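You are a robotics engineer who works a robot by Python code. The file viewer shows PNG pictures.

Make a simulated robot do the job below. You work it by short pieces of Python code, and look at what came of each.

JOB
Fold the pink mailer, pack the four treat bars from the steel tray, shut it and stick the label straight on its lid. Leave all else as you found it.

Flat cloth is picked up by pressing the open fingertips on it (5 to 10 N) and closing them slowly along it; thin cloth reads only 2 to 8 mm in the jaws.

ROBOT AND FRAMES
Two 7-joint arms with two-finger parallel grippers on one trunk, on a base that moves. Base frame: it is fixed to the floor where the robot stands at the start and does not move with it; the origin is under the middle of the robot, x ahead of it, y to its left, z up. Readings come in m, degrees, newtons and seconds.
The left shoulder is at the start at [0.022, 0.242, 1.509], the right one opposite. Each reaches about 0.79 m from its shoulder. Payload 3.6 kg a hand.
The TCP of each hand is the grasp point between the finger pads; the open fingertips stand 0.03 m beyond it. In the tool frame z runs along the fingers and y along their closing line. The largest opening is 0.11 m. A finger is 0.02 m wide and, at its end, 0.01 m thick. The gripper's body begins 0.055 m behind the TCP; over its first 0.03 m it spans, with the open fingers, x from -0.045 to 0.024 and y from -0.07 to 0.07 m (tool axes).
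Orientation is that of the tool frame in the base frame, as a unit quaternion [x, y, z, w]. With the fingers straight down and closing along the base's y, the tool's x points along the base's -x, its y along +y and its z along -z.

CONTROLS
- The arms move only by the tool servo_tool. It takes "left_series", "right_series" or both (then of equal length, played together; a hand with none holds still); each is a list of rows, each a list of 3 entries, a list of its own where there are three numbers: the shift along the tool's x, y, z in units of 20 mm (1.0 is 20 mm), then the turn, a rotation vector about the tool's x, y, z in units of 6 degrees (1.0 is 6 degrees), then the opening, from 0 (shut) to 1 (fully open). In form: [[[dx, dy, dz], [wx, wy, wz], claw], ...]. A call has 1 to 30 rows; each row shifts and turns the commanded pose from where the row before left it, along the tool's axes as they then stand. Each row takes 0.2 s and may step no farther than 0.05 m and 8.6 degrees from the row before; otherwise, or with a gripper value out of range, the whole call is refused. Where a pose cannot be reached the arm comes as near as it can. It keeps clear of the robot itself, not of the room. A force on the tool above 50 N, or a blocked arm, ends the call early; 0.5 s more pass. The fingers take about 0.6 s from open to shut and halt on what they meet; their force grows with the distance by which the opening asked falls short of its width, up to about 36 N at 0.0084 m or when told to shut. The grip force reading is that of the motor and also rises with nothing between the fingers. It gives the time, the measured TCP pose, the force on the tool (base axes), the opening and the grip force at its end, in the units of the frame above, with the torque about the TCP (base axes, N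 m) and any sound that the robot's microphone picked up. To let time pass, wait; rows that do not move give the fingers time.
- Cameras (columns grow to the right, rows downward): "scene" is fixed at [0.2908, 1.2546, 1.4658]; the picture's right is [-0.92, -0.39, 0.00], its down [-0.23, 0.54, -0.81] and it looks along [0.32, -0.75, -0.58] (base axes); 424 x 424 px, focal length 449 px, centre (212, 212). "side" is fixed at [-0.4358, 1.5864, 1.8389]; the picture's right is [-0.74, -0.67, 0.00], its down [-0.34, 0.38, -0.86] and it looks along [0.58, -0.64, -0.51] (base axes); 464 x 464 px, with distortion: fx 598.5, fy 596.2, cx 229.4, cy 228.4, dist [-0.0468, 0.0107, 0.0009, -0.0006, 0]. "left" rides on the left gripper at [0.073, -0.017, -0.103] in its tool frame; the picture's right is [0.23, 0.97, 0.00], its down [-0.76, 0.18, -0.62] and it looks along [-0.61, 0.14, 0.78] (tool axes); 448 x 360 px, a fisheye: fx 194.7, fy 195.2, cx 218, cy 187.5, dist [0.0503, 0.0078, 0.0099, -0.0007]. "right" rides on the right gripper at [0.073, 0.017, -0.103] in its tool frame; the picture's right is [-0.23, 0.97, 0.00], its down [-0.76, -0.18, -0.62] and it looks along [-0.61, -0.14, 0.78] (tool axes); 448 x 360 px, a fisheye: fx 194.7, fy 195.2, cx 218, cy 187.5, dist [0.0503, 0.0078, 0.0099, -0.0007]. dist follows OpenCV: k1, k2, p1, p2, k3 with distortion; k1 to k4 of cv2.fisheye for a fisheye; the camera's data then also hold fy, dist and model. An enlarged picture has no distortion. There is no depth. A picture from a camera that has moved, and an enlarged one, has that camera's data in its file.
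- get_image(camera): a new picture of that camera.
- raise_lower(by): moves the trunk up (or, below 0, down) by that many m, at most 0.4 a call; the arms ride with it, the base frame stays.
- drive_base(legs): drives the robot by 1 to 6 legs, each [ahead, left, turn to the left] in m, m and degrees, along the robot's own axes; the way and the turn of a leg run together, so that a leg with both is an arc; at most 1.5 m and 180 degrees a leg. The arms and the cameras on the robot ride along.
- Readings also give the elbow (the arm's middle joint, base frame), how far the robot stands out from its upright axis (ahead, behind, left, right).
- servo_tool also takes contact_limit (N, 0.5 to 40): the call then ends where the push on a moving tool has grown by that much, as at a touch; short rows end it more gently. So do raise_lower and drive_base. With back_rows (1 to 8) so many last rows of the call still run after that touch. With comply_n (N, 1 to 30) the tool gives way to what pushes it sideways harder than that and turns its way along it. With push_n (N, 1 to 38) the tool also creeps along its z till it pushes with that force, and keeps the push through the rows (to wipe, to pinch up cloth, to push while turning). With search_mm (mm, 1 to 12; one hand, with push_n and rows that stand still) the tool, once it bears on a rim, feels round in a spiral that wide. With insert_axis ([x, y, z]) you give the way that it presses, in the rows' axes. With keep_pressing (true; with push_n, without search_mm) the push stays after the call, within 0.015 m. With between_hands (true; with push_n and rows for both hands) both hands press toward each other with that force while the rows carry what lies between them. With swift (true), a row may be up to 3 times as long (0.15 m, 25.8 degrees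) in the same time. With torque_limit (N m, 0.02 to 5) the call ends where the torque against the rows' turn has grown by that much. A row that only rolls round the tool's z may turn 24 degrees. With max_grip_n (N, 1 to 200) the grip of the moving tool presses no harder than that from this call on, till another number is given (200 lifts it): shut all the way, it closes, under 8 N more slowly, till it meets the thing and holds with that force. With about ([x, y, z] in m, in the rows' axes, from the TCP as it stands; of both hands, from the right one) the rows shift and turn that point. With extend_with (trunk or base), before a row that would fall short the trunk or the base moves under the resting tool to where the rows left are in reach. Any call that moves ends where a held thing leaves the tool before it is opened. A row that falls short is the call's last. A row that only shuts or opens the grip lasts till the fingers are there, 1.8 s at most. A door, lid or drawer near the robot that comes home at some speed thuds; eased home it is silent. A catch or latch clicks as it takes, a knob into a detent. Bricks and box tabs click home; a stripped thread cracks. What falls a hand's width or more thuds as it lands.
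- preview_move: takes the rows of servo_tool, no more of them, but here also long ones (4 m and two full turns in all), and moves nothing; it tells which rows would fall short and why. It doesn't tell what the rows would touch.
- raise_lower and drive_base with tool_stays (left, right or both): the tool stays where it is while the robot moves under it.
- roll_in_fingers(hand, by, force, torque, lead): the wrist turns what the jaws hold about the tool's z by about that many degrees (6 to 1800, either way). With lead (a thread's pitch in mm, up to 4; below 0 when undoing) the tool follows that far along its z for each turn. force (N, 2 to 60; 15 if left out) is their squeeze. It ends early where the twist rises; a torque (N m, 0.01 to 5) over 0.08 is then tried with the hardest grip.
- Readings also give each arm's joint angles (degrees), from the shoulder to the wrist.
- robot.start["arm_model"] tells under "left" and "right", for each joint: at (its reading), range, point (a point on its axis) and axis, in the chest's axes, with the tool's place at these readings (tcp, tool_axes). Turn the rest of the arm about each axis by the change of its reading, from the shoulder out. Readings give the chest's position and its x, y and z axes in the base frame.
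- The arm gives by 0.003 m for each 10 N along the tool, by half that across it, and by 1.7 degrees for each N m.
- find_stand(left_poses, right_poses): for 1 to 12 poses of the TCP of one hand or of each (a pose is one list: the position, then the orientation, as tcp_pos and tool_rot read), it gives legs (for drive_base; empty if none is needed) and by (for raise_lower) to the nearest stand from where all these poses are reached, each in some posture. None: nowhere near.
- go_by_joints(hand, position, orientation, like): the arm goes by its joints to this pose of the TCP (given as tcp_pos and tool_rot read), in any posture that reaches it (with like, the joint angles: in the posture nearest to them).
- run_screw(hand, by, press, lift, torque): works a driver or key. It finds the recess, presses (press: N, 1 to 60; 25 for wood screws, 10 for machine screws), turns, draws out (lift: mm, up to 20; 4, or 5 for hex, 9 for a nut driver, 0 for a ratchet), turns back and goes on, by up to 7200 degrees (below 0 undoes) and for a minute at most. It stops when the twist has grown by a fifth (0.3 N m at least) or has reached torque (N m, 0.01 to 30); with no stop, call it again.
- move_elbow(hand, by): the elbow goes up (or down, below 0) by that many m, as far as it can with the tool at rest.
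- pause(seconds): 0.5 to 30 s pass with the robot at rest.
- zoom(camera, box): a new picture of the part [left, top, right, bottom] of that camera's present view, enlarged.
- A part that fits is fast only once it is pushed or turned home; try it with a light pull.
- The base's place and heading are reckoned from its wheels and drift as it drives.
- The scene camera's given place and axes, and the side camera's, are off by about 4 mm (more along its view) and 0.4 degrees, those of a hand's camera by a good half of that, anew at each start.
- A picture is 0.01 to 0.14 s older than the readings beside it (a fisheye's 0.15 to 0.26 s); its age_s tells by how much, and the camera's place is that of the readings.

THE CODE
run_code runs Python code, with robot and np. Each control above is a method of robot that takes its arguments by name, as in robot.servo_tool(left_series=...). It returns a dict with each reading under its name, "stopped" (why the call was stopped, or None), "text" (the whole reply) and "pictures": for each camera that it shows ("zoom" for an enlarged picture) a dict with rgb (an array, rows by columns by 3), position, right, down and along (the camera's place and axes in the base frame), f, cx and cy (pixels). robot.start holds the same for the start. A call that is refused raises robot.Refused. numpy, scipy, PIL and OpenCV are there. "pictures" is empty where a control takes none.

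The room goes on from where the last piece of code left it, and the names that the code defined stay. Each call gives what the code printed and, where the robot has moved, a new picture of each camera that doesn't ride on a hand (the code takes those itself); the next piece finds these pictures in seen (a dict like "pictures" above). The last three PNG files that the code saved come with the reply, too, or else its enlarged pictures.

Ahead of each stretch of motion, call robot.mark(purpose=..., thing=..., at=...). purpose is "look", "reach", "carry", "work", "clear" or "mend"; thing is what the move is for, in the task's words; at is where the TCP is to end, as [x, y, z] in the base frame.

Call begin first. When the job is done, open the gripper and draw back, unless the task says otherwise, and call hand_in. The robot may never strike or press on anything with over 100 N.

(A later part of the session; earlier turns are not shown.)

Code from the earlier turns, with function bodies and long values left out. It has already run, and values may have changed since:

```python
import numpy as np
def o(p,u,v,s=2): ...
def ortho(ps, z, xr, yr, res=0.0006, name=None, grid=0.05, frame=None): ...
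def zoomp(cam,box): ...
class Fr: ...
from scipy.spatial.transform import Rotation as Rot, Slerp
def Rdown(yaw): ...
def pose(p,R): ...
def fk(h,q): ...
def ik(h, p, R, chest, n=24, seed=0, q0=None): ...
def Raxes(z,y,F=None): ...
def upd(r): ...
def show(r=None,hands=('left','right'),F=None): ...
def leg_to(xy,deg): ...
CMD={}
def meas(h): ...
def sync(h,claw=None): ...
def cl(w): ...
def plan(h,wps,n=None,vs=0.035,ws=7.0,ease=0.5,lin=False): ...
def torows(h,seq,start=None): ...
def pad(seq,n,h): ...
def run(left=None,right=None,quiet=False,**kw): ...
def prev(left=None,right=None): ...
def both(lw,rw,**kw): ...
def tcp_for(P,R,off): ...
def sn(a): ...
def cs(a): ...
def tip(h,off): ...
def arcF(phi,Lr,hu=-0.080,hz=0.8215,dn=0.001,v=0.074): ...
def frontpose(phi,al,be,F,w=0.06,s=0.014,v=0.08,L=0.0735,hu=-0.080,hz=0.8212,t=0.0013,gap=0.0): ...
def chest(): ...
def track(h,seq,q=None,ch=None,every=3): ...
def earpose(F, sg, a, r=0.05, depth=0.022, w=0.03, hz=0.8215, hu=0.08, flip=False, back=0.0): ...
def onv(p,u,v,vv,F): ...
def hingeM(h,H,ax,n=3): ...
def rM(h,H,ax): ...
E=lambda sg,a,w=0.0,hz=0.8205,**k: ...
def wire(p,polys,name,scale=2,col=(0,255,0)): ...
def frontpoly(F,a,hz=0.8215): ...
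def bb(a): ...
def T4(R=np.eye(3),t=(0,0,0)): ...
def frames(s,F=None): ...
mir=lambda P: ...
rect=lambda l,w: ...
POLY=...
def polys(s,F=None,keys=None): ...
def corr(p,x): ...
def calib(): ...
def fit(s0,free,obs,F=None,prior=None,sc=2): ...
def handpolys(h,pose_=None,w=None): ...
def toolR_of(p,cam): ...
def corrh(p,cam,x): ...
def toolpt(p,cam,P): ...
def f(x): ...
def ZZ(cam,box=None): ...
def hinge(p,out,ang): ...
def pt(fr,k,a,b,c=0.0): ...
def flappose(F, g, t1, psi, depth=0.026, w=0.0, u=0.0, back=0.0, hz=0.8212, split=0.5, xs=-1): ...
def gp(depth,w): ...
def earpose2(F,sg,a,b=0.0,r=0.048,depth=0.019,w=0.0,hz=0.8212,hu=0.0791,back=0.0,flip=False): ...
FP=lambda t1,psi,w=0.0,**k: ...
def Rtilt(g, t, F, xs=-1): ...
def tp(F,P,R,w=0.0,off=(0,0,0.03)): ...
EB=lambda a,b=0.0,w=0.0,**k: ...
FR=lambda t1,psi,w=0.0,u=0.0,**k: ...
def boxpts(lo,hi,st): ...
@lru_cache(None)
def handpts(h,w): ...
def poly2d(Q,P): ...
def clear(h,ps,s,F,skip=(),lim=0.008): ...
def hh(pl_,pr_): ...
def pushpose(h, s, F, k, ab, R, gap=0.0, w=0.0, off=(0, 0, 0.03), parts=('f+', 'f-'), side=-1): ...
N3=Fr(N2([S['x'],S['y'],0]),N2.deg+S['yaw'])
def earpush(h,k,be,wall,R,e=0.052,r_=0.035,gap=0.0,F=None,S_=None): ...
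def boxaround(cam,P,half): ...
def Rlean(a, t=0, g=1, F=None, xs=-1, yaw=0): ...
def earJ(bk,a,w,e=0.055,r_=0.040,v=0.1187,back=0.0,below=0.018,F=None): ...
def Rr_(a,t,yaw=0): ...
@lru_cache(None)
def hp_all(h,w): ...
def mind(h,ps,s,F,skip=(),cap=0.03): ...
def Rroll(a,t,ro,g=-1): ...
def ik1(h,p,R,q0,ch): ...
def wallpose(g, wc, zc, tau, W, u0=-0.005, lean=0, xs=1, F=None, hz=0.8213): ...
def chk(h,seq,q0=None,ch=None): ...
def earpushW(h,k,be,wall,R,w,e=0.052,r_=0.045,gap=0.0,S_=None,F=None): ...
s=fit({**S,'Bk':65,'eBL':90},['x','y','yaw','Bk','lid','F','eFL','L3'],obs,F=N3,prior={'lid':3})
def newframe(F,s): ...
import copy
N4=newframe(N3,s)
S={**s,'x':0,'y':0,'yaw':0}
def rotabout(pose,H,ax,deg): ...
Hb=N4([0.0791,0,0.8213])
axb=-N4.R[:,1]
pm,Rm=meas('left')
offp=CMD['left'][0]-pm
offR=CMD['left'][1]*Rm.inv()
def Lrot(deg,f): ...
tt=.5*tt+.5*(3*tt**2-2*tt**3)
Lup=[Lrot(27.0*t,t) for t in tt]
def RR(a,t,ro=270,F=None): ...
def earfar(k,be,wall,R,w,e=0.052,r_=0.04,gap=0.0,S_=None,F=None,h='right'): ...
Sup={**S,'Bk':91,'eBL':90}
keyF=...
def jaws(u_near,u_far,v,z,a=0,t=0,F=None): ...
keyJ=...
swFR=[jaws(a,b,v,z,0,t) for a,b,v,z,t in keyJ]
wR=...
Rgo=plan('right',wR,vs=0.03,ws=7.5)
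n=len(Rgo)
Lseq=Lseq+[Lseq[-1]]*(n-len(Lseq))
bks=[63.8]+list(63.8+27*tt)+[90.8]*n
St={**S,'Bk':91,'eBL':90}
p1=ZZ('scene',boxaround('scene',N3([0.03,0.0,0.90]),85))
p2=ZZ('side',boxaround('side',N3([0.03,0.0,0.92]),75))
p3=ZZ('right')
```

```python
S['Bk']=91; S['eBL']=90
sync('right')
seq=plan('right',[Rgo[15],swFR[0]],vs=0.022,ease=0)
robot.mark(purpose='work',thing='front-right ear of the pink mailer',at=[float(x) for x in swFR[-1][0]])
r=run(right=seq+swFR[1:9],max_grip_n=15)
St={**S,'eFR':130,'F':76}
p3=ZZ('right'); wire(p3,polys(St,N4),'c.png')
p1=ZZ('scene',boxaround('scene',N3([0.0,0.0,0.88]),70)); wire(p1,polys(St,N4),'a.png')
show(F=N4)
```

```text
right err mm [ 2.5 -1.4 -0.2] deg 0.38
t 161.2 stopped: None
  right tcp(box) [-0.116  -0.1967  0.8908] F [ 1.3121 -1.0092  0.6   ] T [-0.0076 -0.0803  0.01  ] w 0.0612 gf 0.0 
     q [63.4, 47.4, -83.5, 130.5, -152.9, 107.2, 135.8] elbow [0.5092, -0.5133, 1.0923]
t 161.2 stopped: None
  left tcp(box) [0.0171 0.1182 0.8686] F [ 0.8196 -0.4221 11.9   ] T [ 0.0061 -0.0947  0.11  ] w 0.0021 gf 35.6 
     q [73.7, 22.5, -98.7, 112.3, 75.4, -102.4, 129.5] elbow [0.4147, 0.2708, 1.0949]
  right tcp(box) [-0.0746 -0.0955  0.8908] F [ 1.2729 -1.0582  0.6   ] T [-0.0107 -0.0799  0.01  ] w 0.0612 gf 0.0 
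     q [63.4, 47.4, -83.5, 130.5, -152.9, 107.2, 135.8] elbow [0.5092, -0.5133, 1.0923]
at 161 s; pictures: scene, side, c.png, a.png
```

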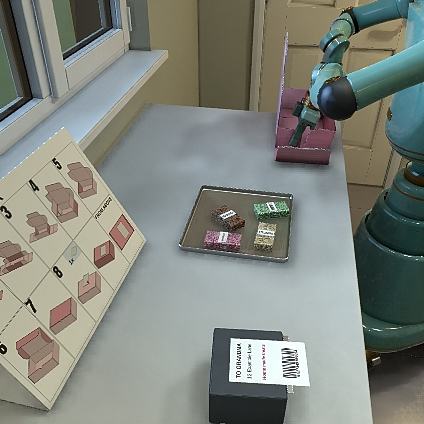

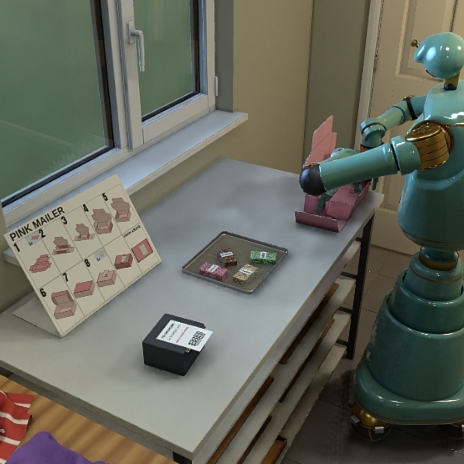

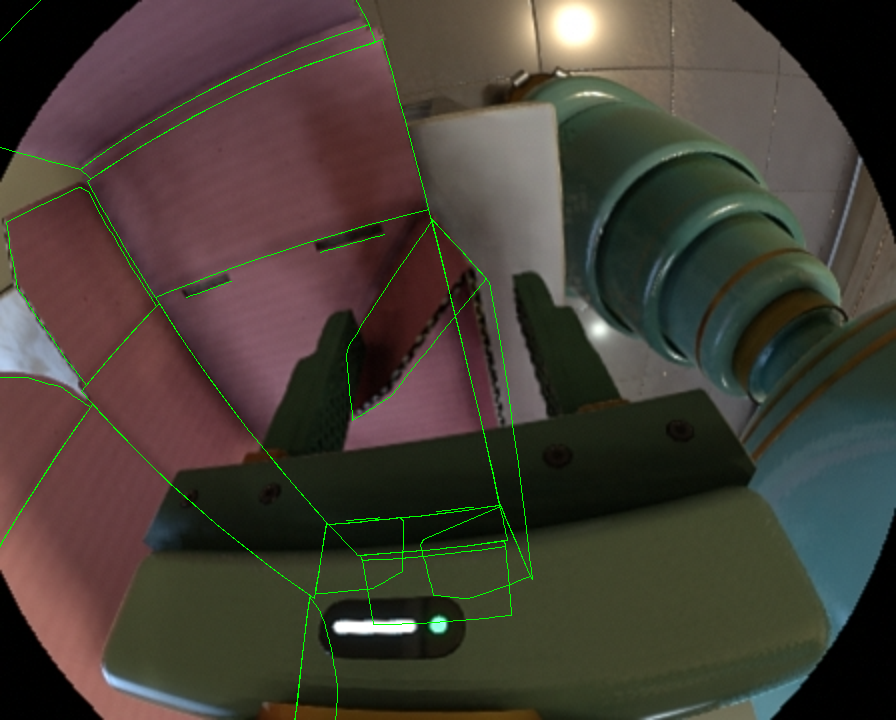

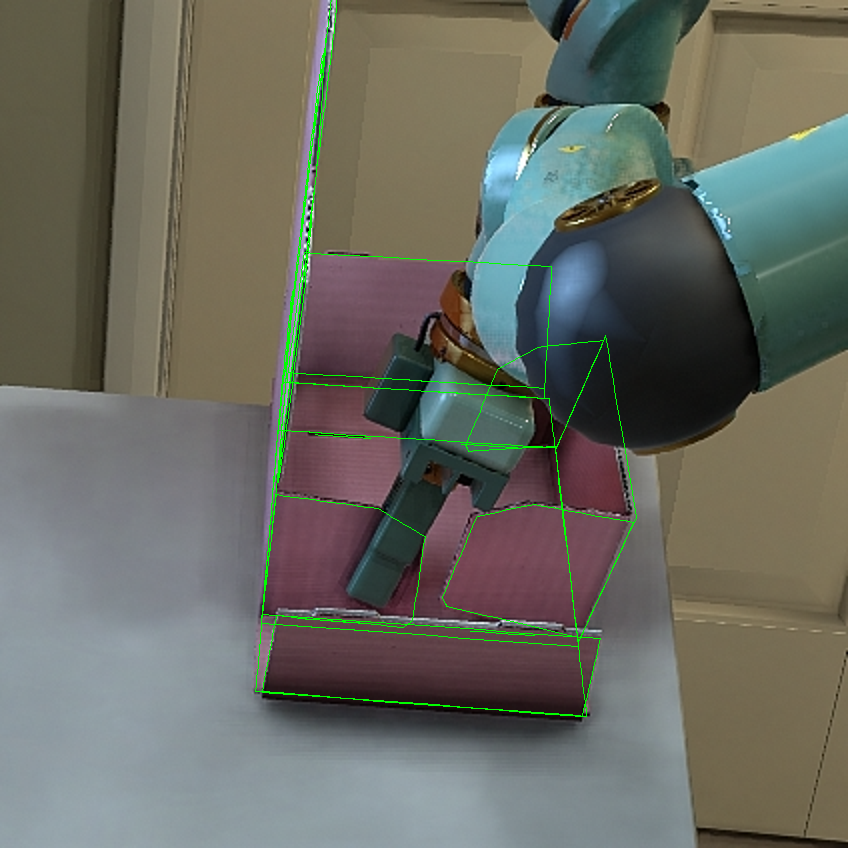

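```python
seq=[[x[0]-N4.R[:,0]*0.0018,x[1],x[2]] for x in swFR[9:]]
r=run(right=seq)
St={**S,'eFR':169,'F':90}
p3=ZZ('right'); wire(p3,polys(St,N4),'c.png')
p1=ZZ('scene',boxaround('scene',N3([0.0,0.0,0.88]),70)); wire(p1,polys(St,N4),'a.png')
show(F=N4)
S2={**S,'eFR':88,'F':79}
bes=[0,9,20,32,45,58,71,84,97,110,123,135,146,156,165,172]
A=np.interp(bes,[0,25,50,75,100,125,150,172],[5,8,15,19,19,17,12,12]); T=np.interp(bes,[0,25,50,75,100,125,150,172],[39,38,33,27,22,14,8,4]); Wd=np.interp(bes,[0,110,125,150,172],[0,0,0.012,0.06,0.088])
swBR=[earfar('eBR',be,91,RR(a,t),w,e=0.052,r_=0.047,S_=S2) for be,a,t,w in zip(bes,A,T,Wd)]
ck=chk('right',[x for x,_ in swBR],q0=[60,60,-80,100,-100,60,80])
for (x,s_),c in zip(swBR,ck): print(s_['eBR'],N4.inv(x[0]+x[1].apply([0,0,.03])).round(3),clear('right',x,s_,N4,skip=('eBR',),lim=0.014),c)
```

```text
right err mm [ 1.1  0.6 -2. ] deg 0.29
t 167.4 stopped: None
  right tcp(box) [-0.1164 -0.1717  0.886 ] F [-0.0217 -0.0976  0.5   ] T [-0.0239 -0.0152  0.03  ] w 0.0146 gf 0.8 
     q [64.9, 40.8, -86.0, 127.7, -155.7, 111.3, 137.6] elbow [0.524, -0.4802, 1.0826]
t 167.4 stopped: None
  left tcp(box) [0.0172 0.1184 0.8685] F [ 0.845  -0.3254 13.    ] T [ 0.0677 -0.0178  0.05  ] w 0.0021 gf 35.5 
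     q [73.7, 22.5, -98.7, 112.3, 75.4, -102.4, 129.4] elbow [0.4147, 0.2708, 1.0949]
  right tcp(box) [-0.074  -0.0704  0.886 ] F [-0.0254 -0.0967  0.5   ] T [-0.0244 -0.0143  0.03  ] w 0.0146 gf 0.8 
     q [64.9, 40.8, -86.0, 127.7, -155.7, 111.3, 137.6] elbow [0.524, -0.4802, 1.0826]
0 [ 0.081 -0.17   0.867] [] ([62, 58, -74, 89, -88, 67, 83], 0.0, 55)
9 [ 0.073 -0.171  0.867] [] ([61, 60, -74, 92, -89, 65, 84], 0.0, 52)
20 [ 0.064 -0.17   0.867] [] ([60, 61, -74, 95, -89, 62, 86], 0.0, 49)
32 [ 0.055 -0.168  0.867] [] ([59, 64, -75, 100, -93, 58, 91], 0.0, 44)
45 [ 0.045 -0.163  0.866] [] ([58, 66, -75, 107, -100, 53, 98], 0.0, 37)
58 [ 0.036 -0.156  0.866] [('body', 'dR', 7.6)] ([57, 67, -76, 112, -109, 51, 108], 0.0, 32)
71 [ 0.029 -0.146  0.865] [] ([57, 67, -76, 117, -120, 51, 117], 0.0, 27)
84 [ 0.024 -0.135  0.865] [] ([57, 65, -77, 120, -130, 55, 125], 0.0, 24)
97 [ 0.021 -0.123  0.865] [('f+', 'eFR', 12.9)] ([58, 63, -78, 122, -137, 60, 130], 0.0, 22)
110 [ 0.021 -0.112  0.865] [('f+', 'eFR', 12.9)] ([60, 59, -79, 123, -143, 68, 133], 0.0, 21)
123 [ 0.019 -0.1    0.864] [('f+', 'eFR', 6.1)] ([62, 55, -82, 124, -149, 76, 136], 0.0, 15)
135 [ 0.014 -0.09   0.862] [('f+', 'eFR', 11.1)] ([65, 51, -84, 123, -151, 82, 137], 0.0, 13)
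146 [ 0.011 -0.082  0.86 ] [] ([67, 48, -85, 122, -152, 88, 138], 0.0, 12)
156 [ 0.011 -0.076  0.859] [] ([68, 45, -87, 121, -153, 91, 138], 0.0, 11)
165 [ 0.013 -0.071  0.858] [] ([69, 43, -88, 120, -154, 93, 139], 0.0, 10)
172 [ 0.016 -0.069  0.857] [('f-', 'Bk', 7.4), ('f-', 'lid', 8.1)] ([70, 42, -89, 119, -155, 95, 139], 0.0, 9)
at 167 s; pictures: scene, side, c.png, a.png
```

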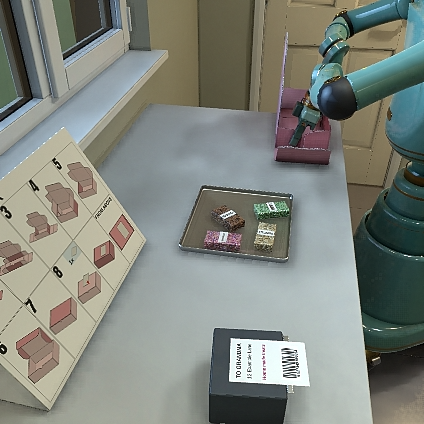

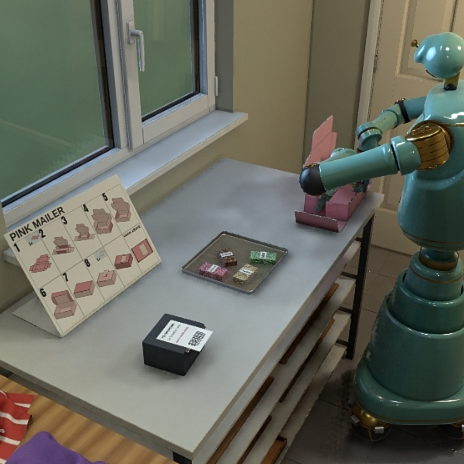

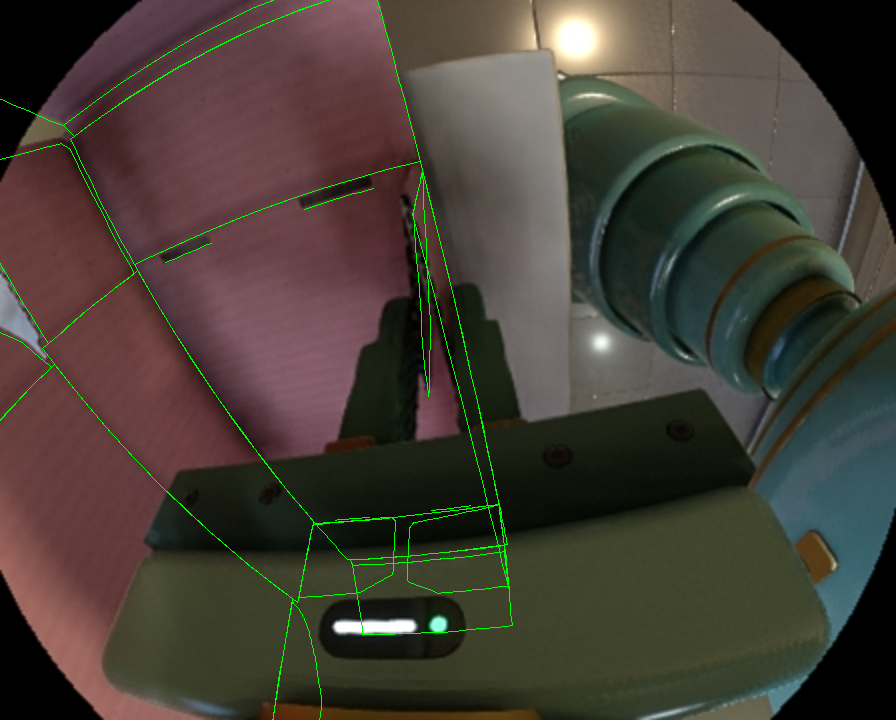

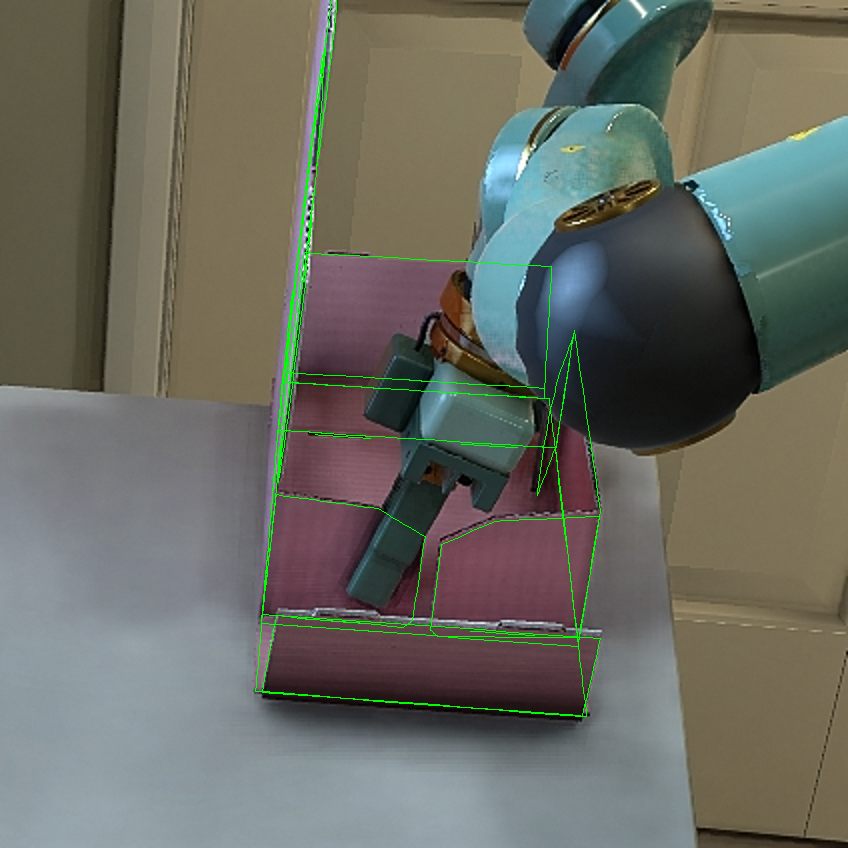

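```python
p2=ZZ('side',boxaround('side',N3([0.03,0.0,0.95]),75)); wire(p2,polys(St,N4),'b.png')
def earany(k,be,wall,R,w,e=0.052,r_=0.04,gap=0.0,S_=None,F=None,h='right'):
    F=F or N4; s={**(S_ or S),k:be,('Bk' if k[1]=='B' else 'F'):wall}; sg=1 if POLY[k][0][1]>0 else -1
    sy=np.sign(R.as_matrix()[:,1]@F.R[:,0])
    if w<0.003: return pushpose(h,s,F,k,(e,sg*r_),R,gap=gap,w=w),s
    return earfar(k,be,wall,R,w,e,r_,gap,S_,F,h)
A=np.interp(bes,[0,25,50,75,100,125,150,172],[3,6,15,20,19,17,12,13]); T=np.interp(bes,[0,25,50,75,100,125,150,172],[40,39,35,27,22,14,8,4]); Wd=np.interp(bes,[0,123,135,150,172],[0,0,0.02,0.06,0.088])
def mkBR(F): return [earany('eBR',be,91,RR(a,t,F=F),w,e=0.054,r_=0.046,S_=S2,F=F,gap=0.005*(be==0)) for be,a,t,w in zip(bes,A,T,Wd)]
swBR=mkBR(N4)
ck=chk('right',[x for x,_ in swBR],q0=[60,60,-80,100,-100,60,80])
for (x,s_),c in zip(swBR,ck): print(s_['eBR'],N4.inv(x[0]+x[1].apply([0,0,.03])).round(3),clear('right',x,s_,N4,skip=('eBR',),lim=0.014),c[1:])
wR=[jaws(-0.088,-0.056,-0.073,0.872),tp(N4,(-0.062,-0.085,0.905),RR(0,5),0.03),tp(N4,(-0.01,-0.15,0.915),RR(2,24),0.008),tp(N4,(0.055,-0.203,0.902),RR(3,38),0),tp(N4,(0.093,-0.200,0.885),RR(3,40),0),swBR[0][0]]
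Rgo=plan('right',wR,vs=0.028)
for i,x in enumerate(Rgo): print(i,N4.inv(x[0]+x[1].apply([0,0,.03])).round(3),round(x[2]*.11,3),clear('right',x,S2,N4,lim=0.012))
prev(right=Rgo+[x for x,_ in swBR])
```

```text
0 [ 0.095 -0.172  0.867] [] (0.0, 61)
9 [ 0.082 -0.173  0.867] [] (0.0, 57)
20 [ 0.073 -0.174  0.867] [] (0.0, 53)
32 [ 0.062 -0.172  0.867] [] (0.0, 47)
45 [ 0.051 -0.167  0.866] [] (0.0, 40)
58 [ 0.041 -0.159  0.866] [('body', 'dR', 9.2)] (0.0, 33)
71 [ 0.032 -0.148  0.866] [] (0.0, 27)
84 [ 0.026 -0.136  0.866] [] (0.0, 24)
97 [ 0.024 -0.123  0.866] [] (0.0, 22)
110 [ 0.024 -0.113  0.866] [] (0.0, 21)
123 [ 0.026 -0.101  0.866] [] (0.0, 16)
135 [ 0.018 -0.089  0.862] [('f+', 'eFR', 13.8)] (0.0, 13)
146 [ 0.011 -0.08   0.86 ] [] (0.0, 12)
156 [ 0.01  -0.074  0.858] [] (0.0, 10)
165 [ 0.013 -0.069  0.857] [] (0.0, 8)
172 [ 0.016 -0.067  0.856] [('f-', 'Bk', 8.1), ('f-', 'lid', 8.9)] (0.0, 7)
0 [-0.072 -0.073  0.871] 0.03 [('f+', 'F', 0.0)]
1 [-0.068 -0.077  0.889] 0.031 [('f+', 'F', 0.0)]
2 [-0.062 -0.085  0.905] 0.03 []
3 [-0.052 -0.097  0.909] 0.025 []
4 [-0.038 -0.117  0.912] 0.018 []
5 [-0.021 -0.139  0.914] 0.012 []
6 [-0.003 -0.158  0.915] 0.007 []
7 [ 0.016 -0.178  0.912] 0.005 []
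8 [ 0.035 -0.194  0.907] 0.002 []
9 [ 0.056 -0.203  0.902] 0.0 []
10 [ 0.081 -0.205  0.893] 0.0 []
11 [ 0.093 -0.199  0.884] 0.0 [('f+', 'eBR', 10.4)]
12 [ 0.096 -0.186  0.875] 0.0 [('f+', 'eBR', 5.9)]
13 [ 0.095 -0.172  0.867] 0.0 [('f+', 'eBR', 1.8)]
preview right 30 every row is in reach
at 167 s; pictures: scene, side, b.png
```

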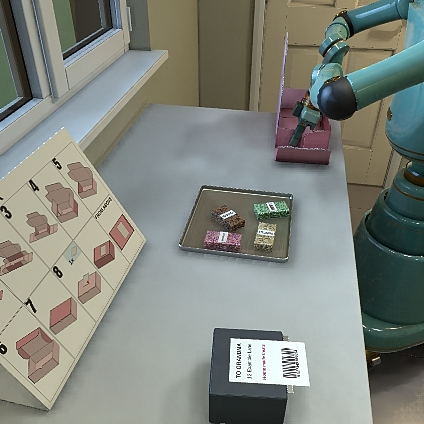

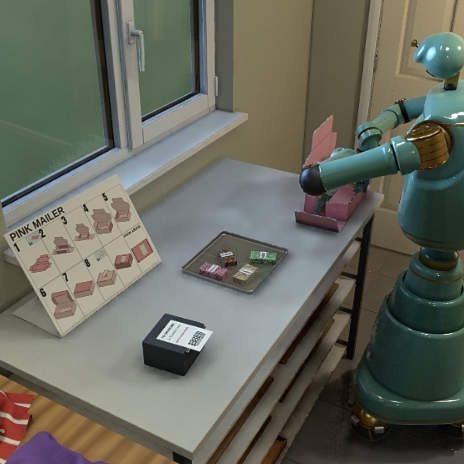

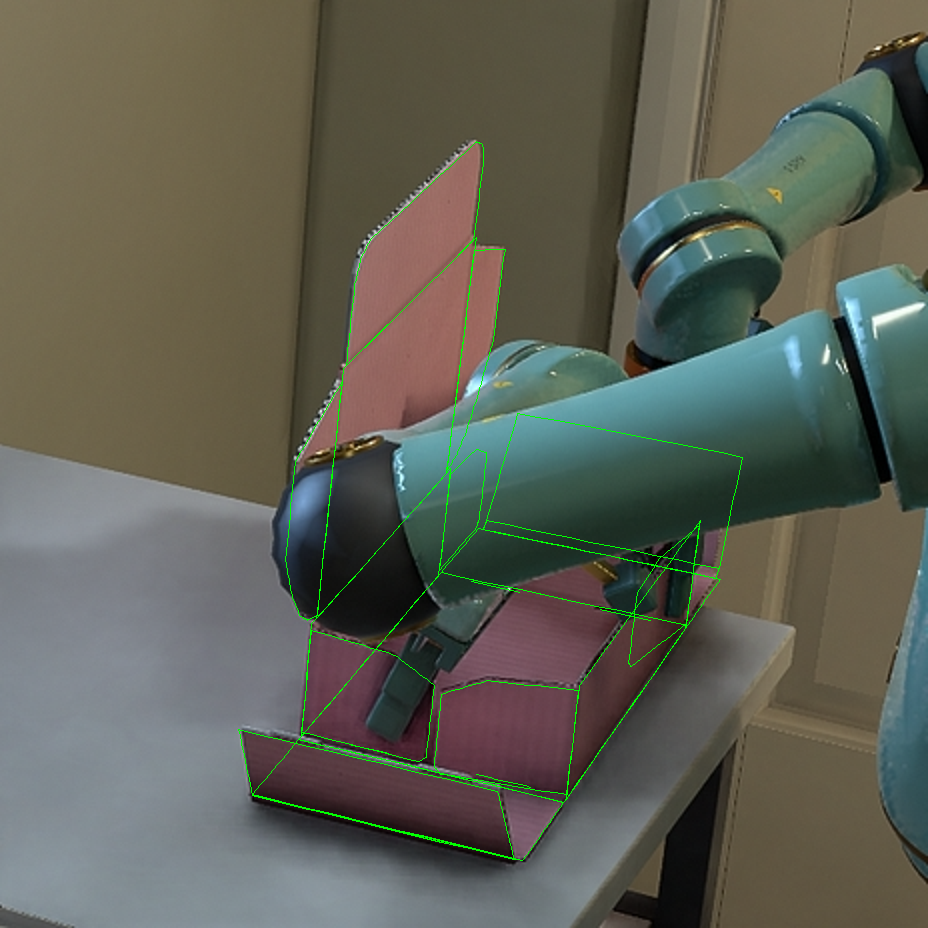

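```python
def yawabout(F,uv,deg):
    G_=copy.copy(F); P=F([uv[0],uv[1],0.]); Q=Rot.from_euler('z',deg,degrees=True); G_.c=P+Q.apply(F.c-P); G_.deg=F.deg+deg; G_.R=Rot.from_euler('z',G_.deg,degrees=True).as_matrix(); return G_
N5=yawabout(N4,(0.079,0.1187),0.55)
swBR=mkBR(N5)
wR=[jaws(-0.091,-0.056,-0.073,0.872),tp(N4,(-0.066,-0.085,0.905),RR(0,5),0.03),tp(N5,(-0.01,-0.15,0.915),RR(2,24),0.008),tp(N5,(0.055,-0.204,0.902),RR(3,38),0),tp(N5,(0.095,-0.201,0.885),RR(3,40),0),[swBR[0][0][0]+0.002*N5.R[:,0],swBR[0][0][1],0]]
Rgo=plan('right',wR,vs=0.028)
robot.mark(purpose='reach',thing='back-right ear of the pink mailer',at=[float(x) for x in Rgo[-1][0]])
r=run(right=Rgo+[Rgo[-1]])
S.update(eFR=88,F=79)
p3=ZZ('right'); wire(p3,polys(S,N5),'c.png')
p1=ZZ('scene',boxaround('scene',N3([0.0,0.0,0.88]),70)); wire(p1,polys(S,N5),'a.png')
p4=ZZ('left'); wire(p4,polys(S,N5),'b.png')
show(F=N5)
```

```text
right err mm [1.8 1.3 0.2] deg 0.48
t 170.6 stopped: None
  right tcp(box) [ 0.0628 -0.2845  0.8902] F [0.456  1.1279 0.    ] T [-0.026  -0.0249  0.01  ] w 0.0 gf 28.6 
     q [55.6, 51.4, -60.6, 81.1, -97.0, 79.0, 78.1] elbow [0.4884, -0.5325, 1.0877]
t 170.6 stopped: None
  left tcp(box) [0.0171 0.1187 0.8685] F [ 1.482  -1.0266 14.2   ] T [ 0.0263 -0.0175  0.09  ] w 0.0021 gf 36.0 
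     q [73.8, 22.4, -98.7, 112.4, 75.5, -102.5, 129.6] elbow [0.4147, 0.2708, 1.0949]
  right tcp(box) [ 0.0978 -0.1902  0.8902] F [0.509 1.105 0.   ] T [-0.0272 -0.0237  0.01  ] w 0.0 gf 28.6 
     q [55.6, 51.4, -60.6, 81.1, -97.0, 79.0, 78.1] elbow [0.4884, -0.5325, 1.0877]
at 171 s; pictures: scene, side, c.png, a.png, b.png
```

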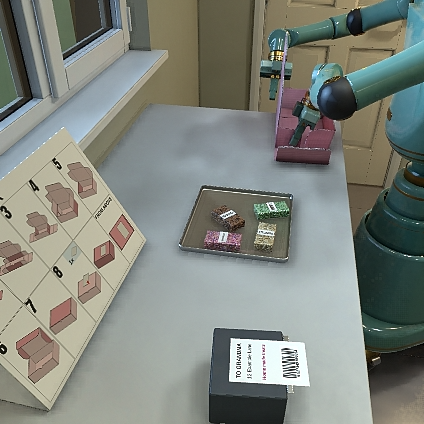

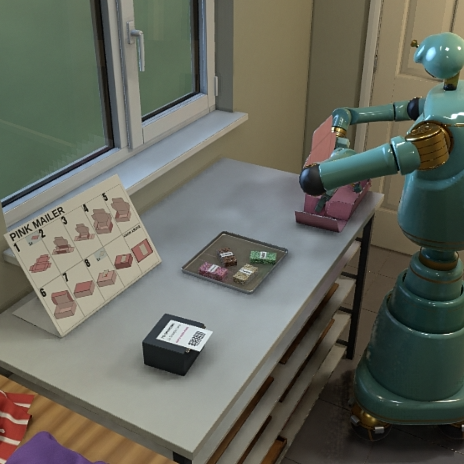

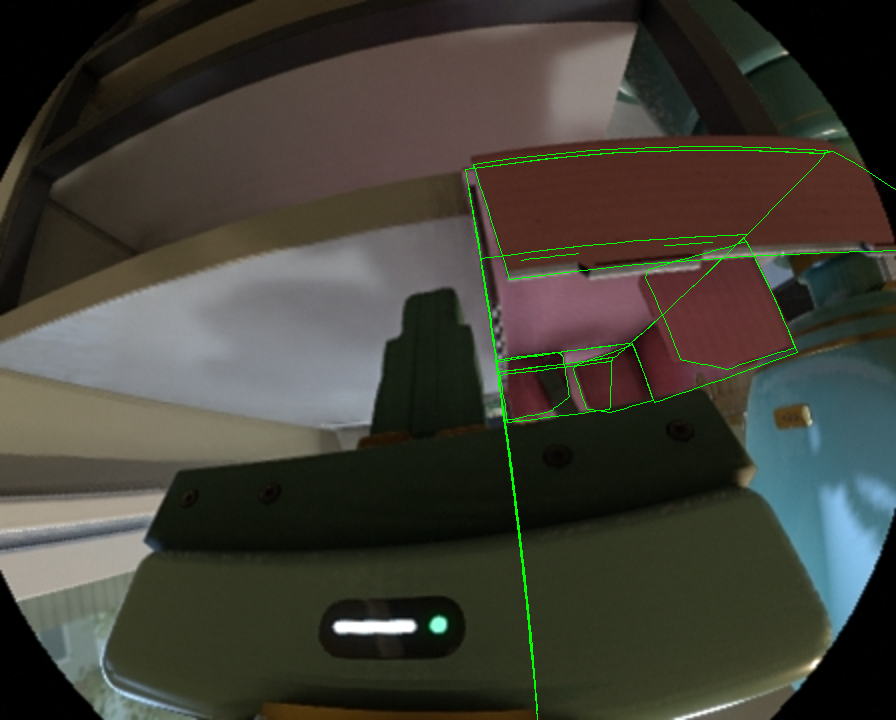

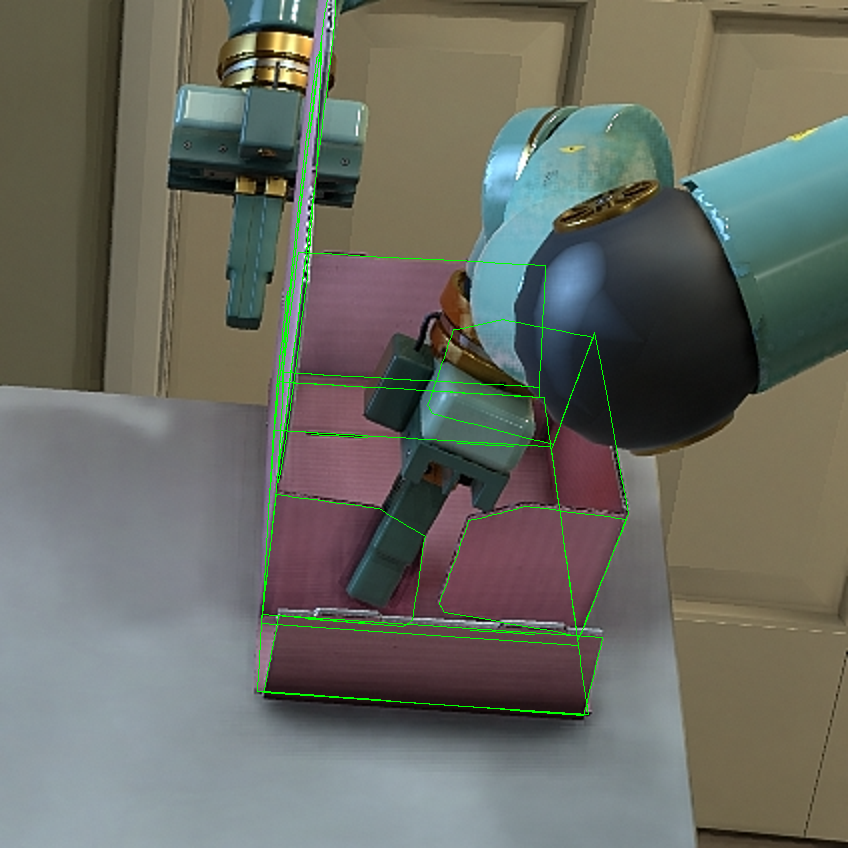

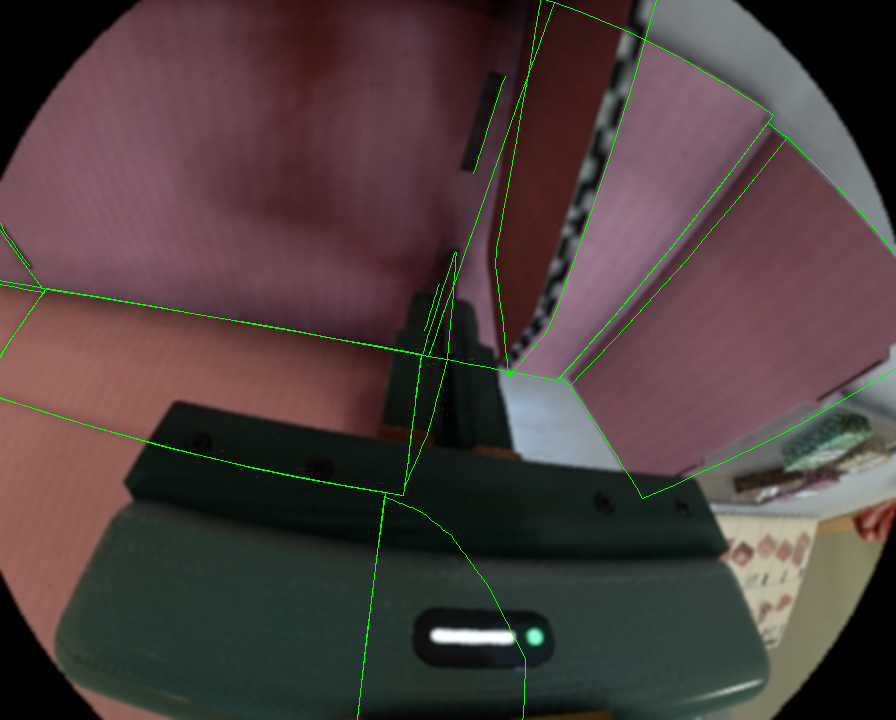

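```python
seq=[x for x,_ in swBR]
robot.mark(purpose='work',thing='back-right ear of the pink mailer',at=[float(x) for x in seq[-1][0]])
r=run(right=seq[1:14])
show(F=N5,hands=('left',))
if not r['stopped']: r=run(right=seq[14:],contact_limit=5)
St={**S,'eBR':172}
p3=ZZ('right'); wire(p3,polys(St,N5),'c.png')
p1=ZZ('scene',boxaround('scene',N3([0.0,0.0,0.88]),70)); wire(p1,polys(St,N5),'a.png')
show(F=N5)
```

```text
right err mm [3.2 1.6 0.7] deg 0.55
t 173.7 stopped: None
  right tcp(box) [-0.0336 -0.1747  0.8878] F [3.2004 1.9512 4.4   ] T [-0.04    0.2343 -0.03  ] w 0.0663 gf 0.1 
     q [59.0, 43.5, -75.5, 121.0, -159.3, 99.1, 130.4] elbow [0.5092, -0.4922, 1.0728]
t 173.7 stopped: None
  left tcp(box) [0.0163 0.1182 0.8682] F [-0.1231 -1.2103 14.2   ] T [ 0.0035 -0.1772 -0.1   ] w 0.0021 gf 36.0 
     q [73.7, 22.5, -98.8, 112.6, 75.1, -102.4, 129.4] elbow [0.4147, 0.2708, 1.0949]
   right err mm [ 1.5 -0.8 -1.2] deg 0.33
t 174.6 stopped: None
  right tcp(box) [-0.03   -0.1683  0.8835] F [-1.6704 -0.1404 -0.2   ] T [-0.0043 -0.0195 -0.05  ] w 0.088 gf 0.1 
     q [63.7, 41.0, -81.7, 119.4, -160.3, 99.2, 134.1] elbow [0.5254, -0.4796, 1.0833]
t 174.6 stopped: None
  left tcp(box) [0.0171 0.1185 0.8681] F [ 0.1136 -1.4823 13.7   ] T [ 0.0534 -0.2219  0.14  ] w 0.0021 gf 35.6 
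     q [73.8, 22.5, -98.8, 112.5, 75.2, -102.6, 129.8] elbow [0.4147, 0.2708, 1.0949]
  right tcp(box) [ 0.0106 -0.0698  0.8835] F [-1.6752 -0.0609 -0.2   ] T [-0.0053 -0.0193 -0.05  ] w 0.088 gf 0.1 
     q [63.7, 41.0, -81.7, 119.4, -160.3, 99.2, 134.1] elbow [0.5254, -0.4796, 1.0833]
at 175 s; pictures: scene, side, c.png, a.png
```

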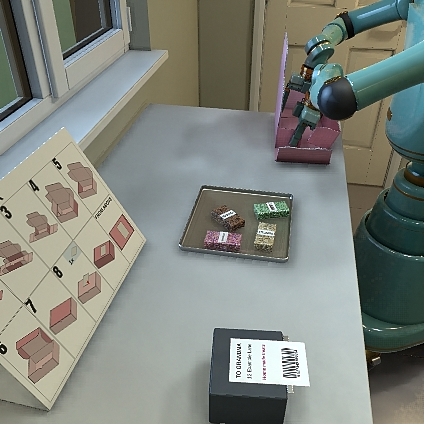

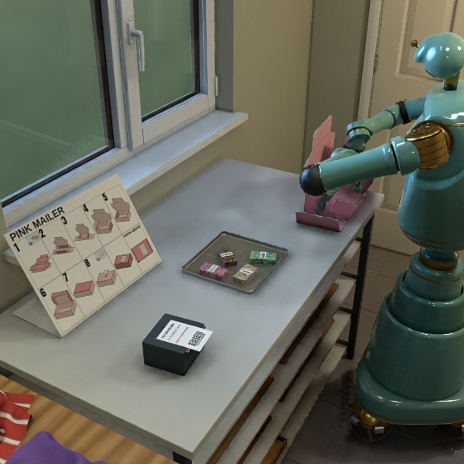

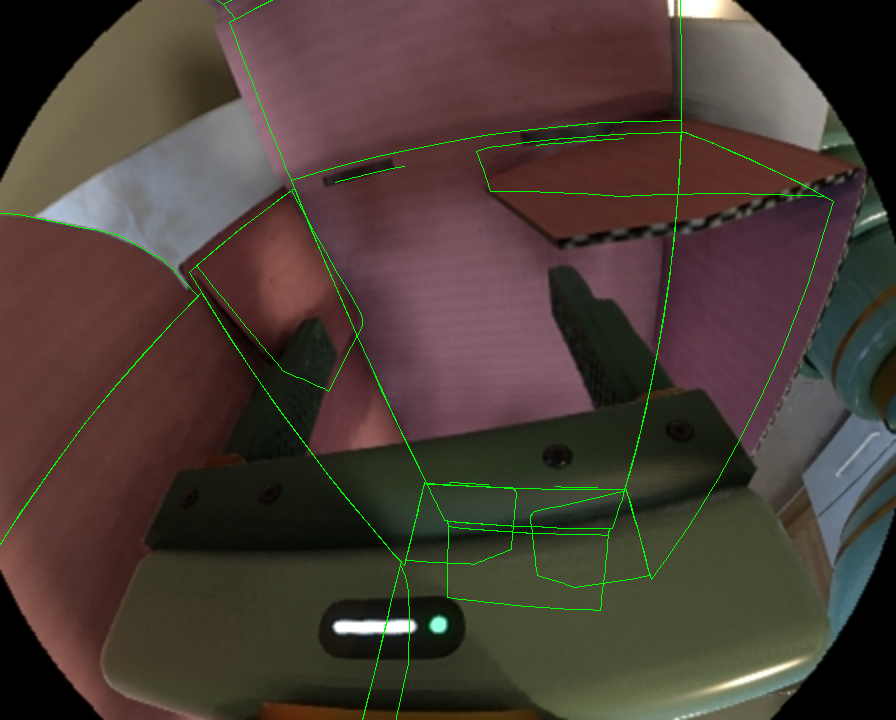

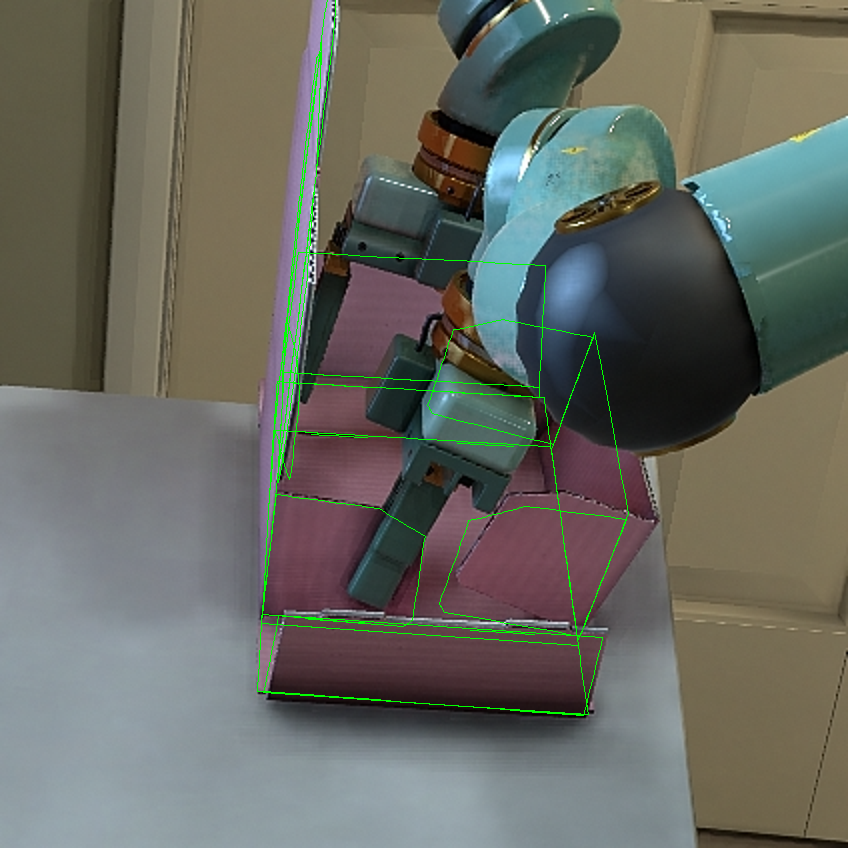

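```python
p2=ZZ('side',boxaround('side',N3([0.03,0.0,0.95]),75)); p4=ZZ('left')
obs=[(p3,'base',(0.058,-0.118),(325,181)),(p3,'base',(0.026,-0.118),(396,164)),(p3,'base',(-0.026,-0.118),(522,137)),(p3,'base',(-0.058,-0.118),(612,132)),(p3,'R1',(0.073,0.08),(216,27)),(p3,'Bk',(0.071,-0.120),(181,268)),
(p3,'F',(0.072,0.120),(862,175)),(p3,'eFR',(0.076,-0.054),(558,243)),(p3,'eFR',(0.074,-0.005),(490,196)),
(p1,'F',(0.073,-0.120),(657,519)),(p1,'L1',(0.073,0.08),(592,716)),(p1,'L1',(0.073,-0.08),(264,697)),(p1,'L3',(0.072,0.074),(607,630)),(p1,'L3',(0.072,-0.074),(285,611)),(p1,'eFL',(0.074,0.005),(457,579)),(p1,'Bk',(0.071,0.120),(276,493))]
s=fit({**S,'F':64,'eBR':168},['x','y','yaw','Bk','F','eFR','eFL','L3'],obs,F=N5,prior={'Bk':2})
N6=newframe(N5,s); S={**s,'x':0,'y':0,'yaw':0}
wire(p3,polys(S,N6),'c.png'); wire(p2,polys(S,N6),'b.png'); wire(p1,polys(S,N6),'a.png')
show(F=N6); print(N6.deg)
pm,Rm=meas('right'); print(clear('right',[pm,Rm,cl(0.088)],S,N6,lim=0.02))
```

```text
{'x': 0.0019, 'y': -0.0022, 'yaw': 1.2, 'Bk': 90.4, 'F': 66.5, 'eFR': 98.5, 'eFL': 82.3, 'L3': 33.4}
res mm [0.9 1.1 0.8 1.4 1.1 1.1 0.5 2.4 1.1 0.9 2.6 3.4 0.7 0.1 0.4 0.7]
t 174.6 stopped: None
  left tcp(box) [0.0176 0.1204 0.8681] F [ 0.0831 -1.4843 13.7   ] T [ 0.0489 -0.223   0.14  ] w 0.0021 gf 35.6 
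     q [73.8, 22.5, -98.8, 112.5, 75.2, -102.6, 129.8] elbow [0.4147, 0.2708, 1.0949]
  right tcp(box) [ 0.0073 -0.0677  0.8835] F [-1.6761 -0.0264 -0.2   ] T [-0.0057 -0.0192 -0.05  ] w 0.088 gf 0.1 
     q [63.7, 41.0, -81.7, 119.4, -160.3, 99.2, 134.1] elbow [0.5254, -0.4796, 1.0833]
16.450767427657134
[('f+', 'base', 18.8), ('f-', 'Bk', 10.8), ('f-', 'lid', 11.6), ('f-', 'eBR', 0.0)]
at 175 s; pictures: c.png, b.png, a.png
```

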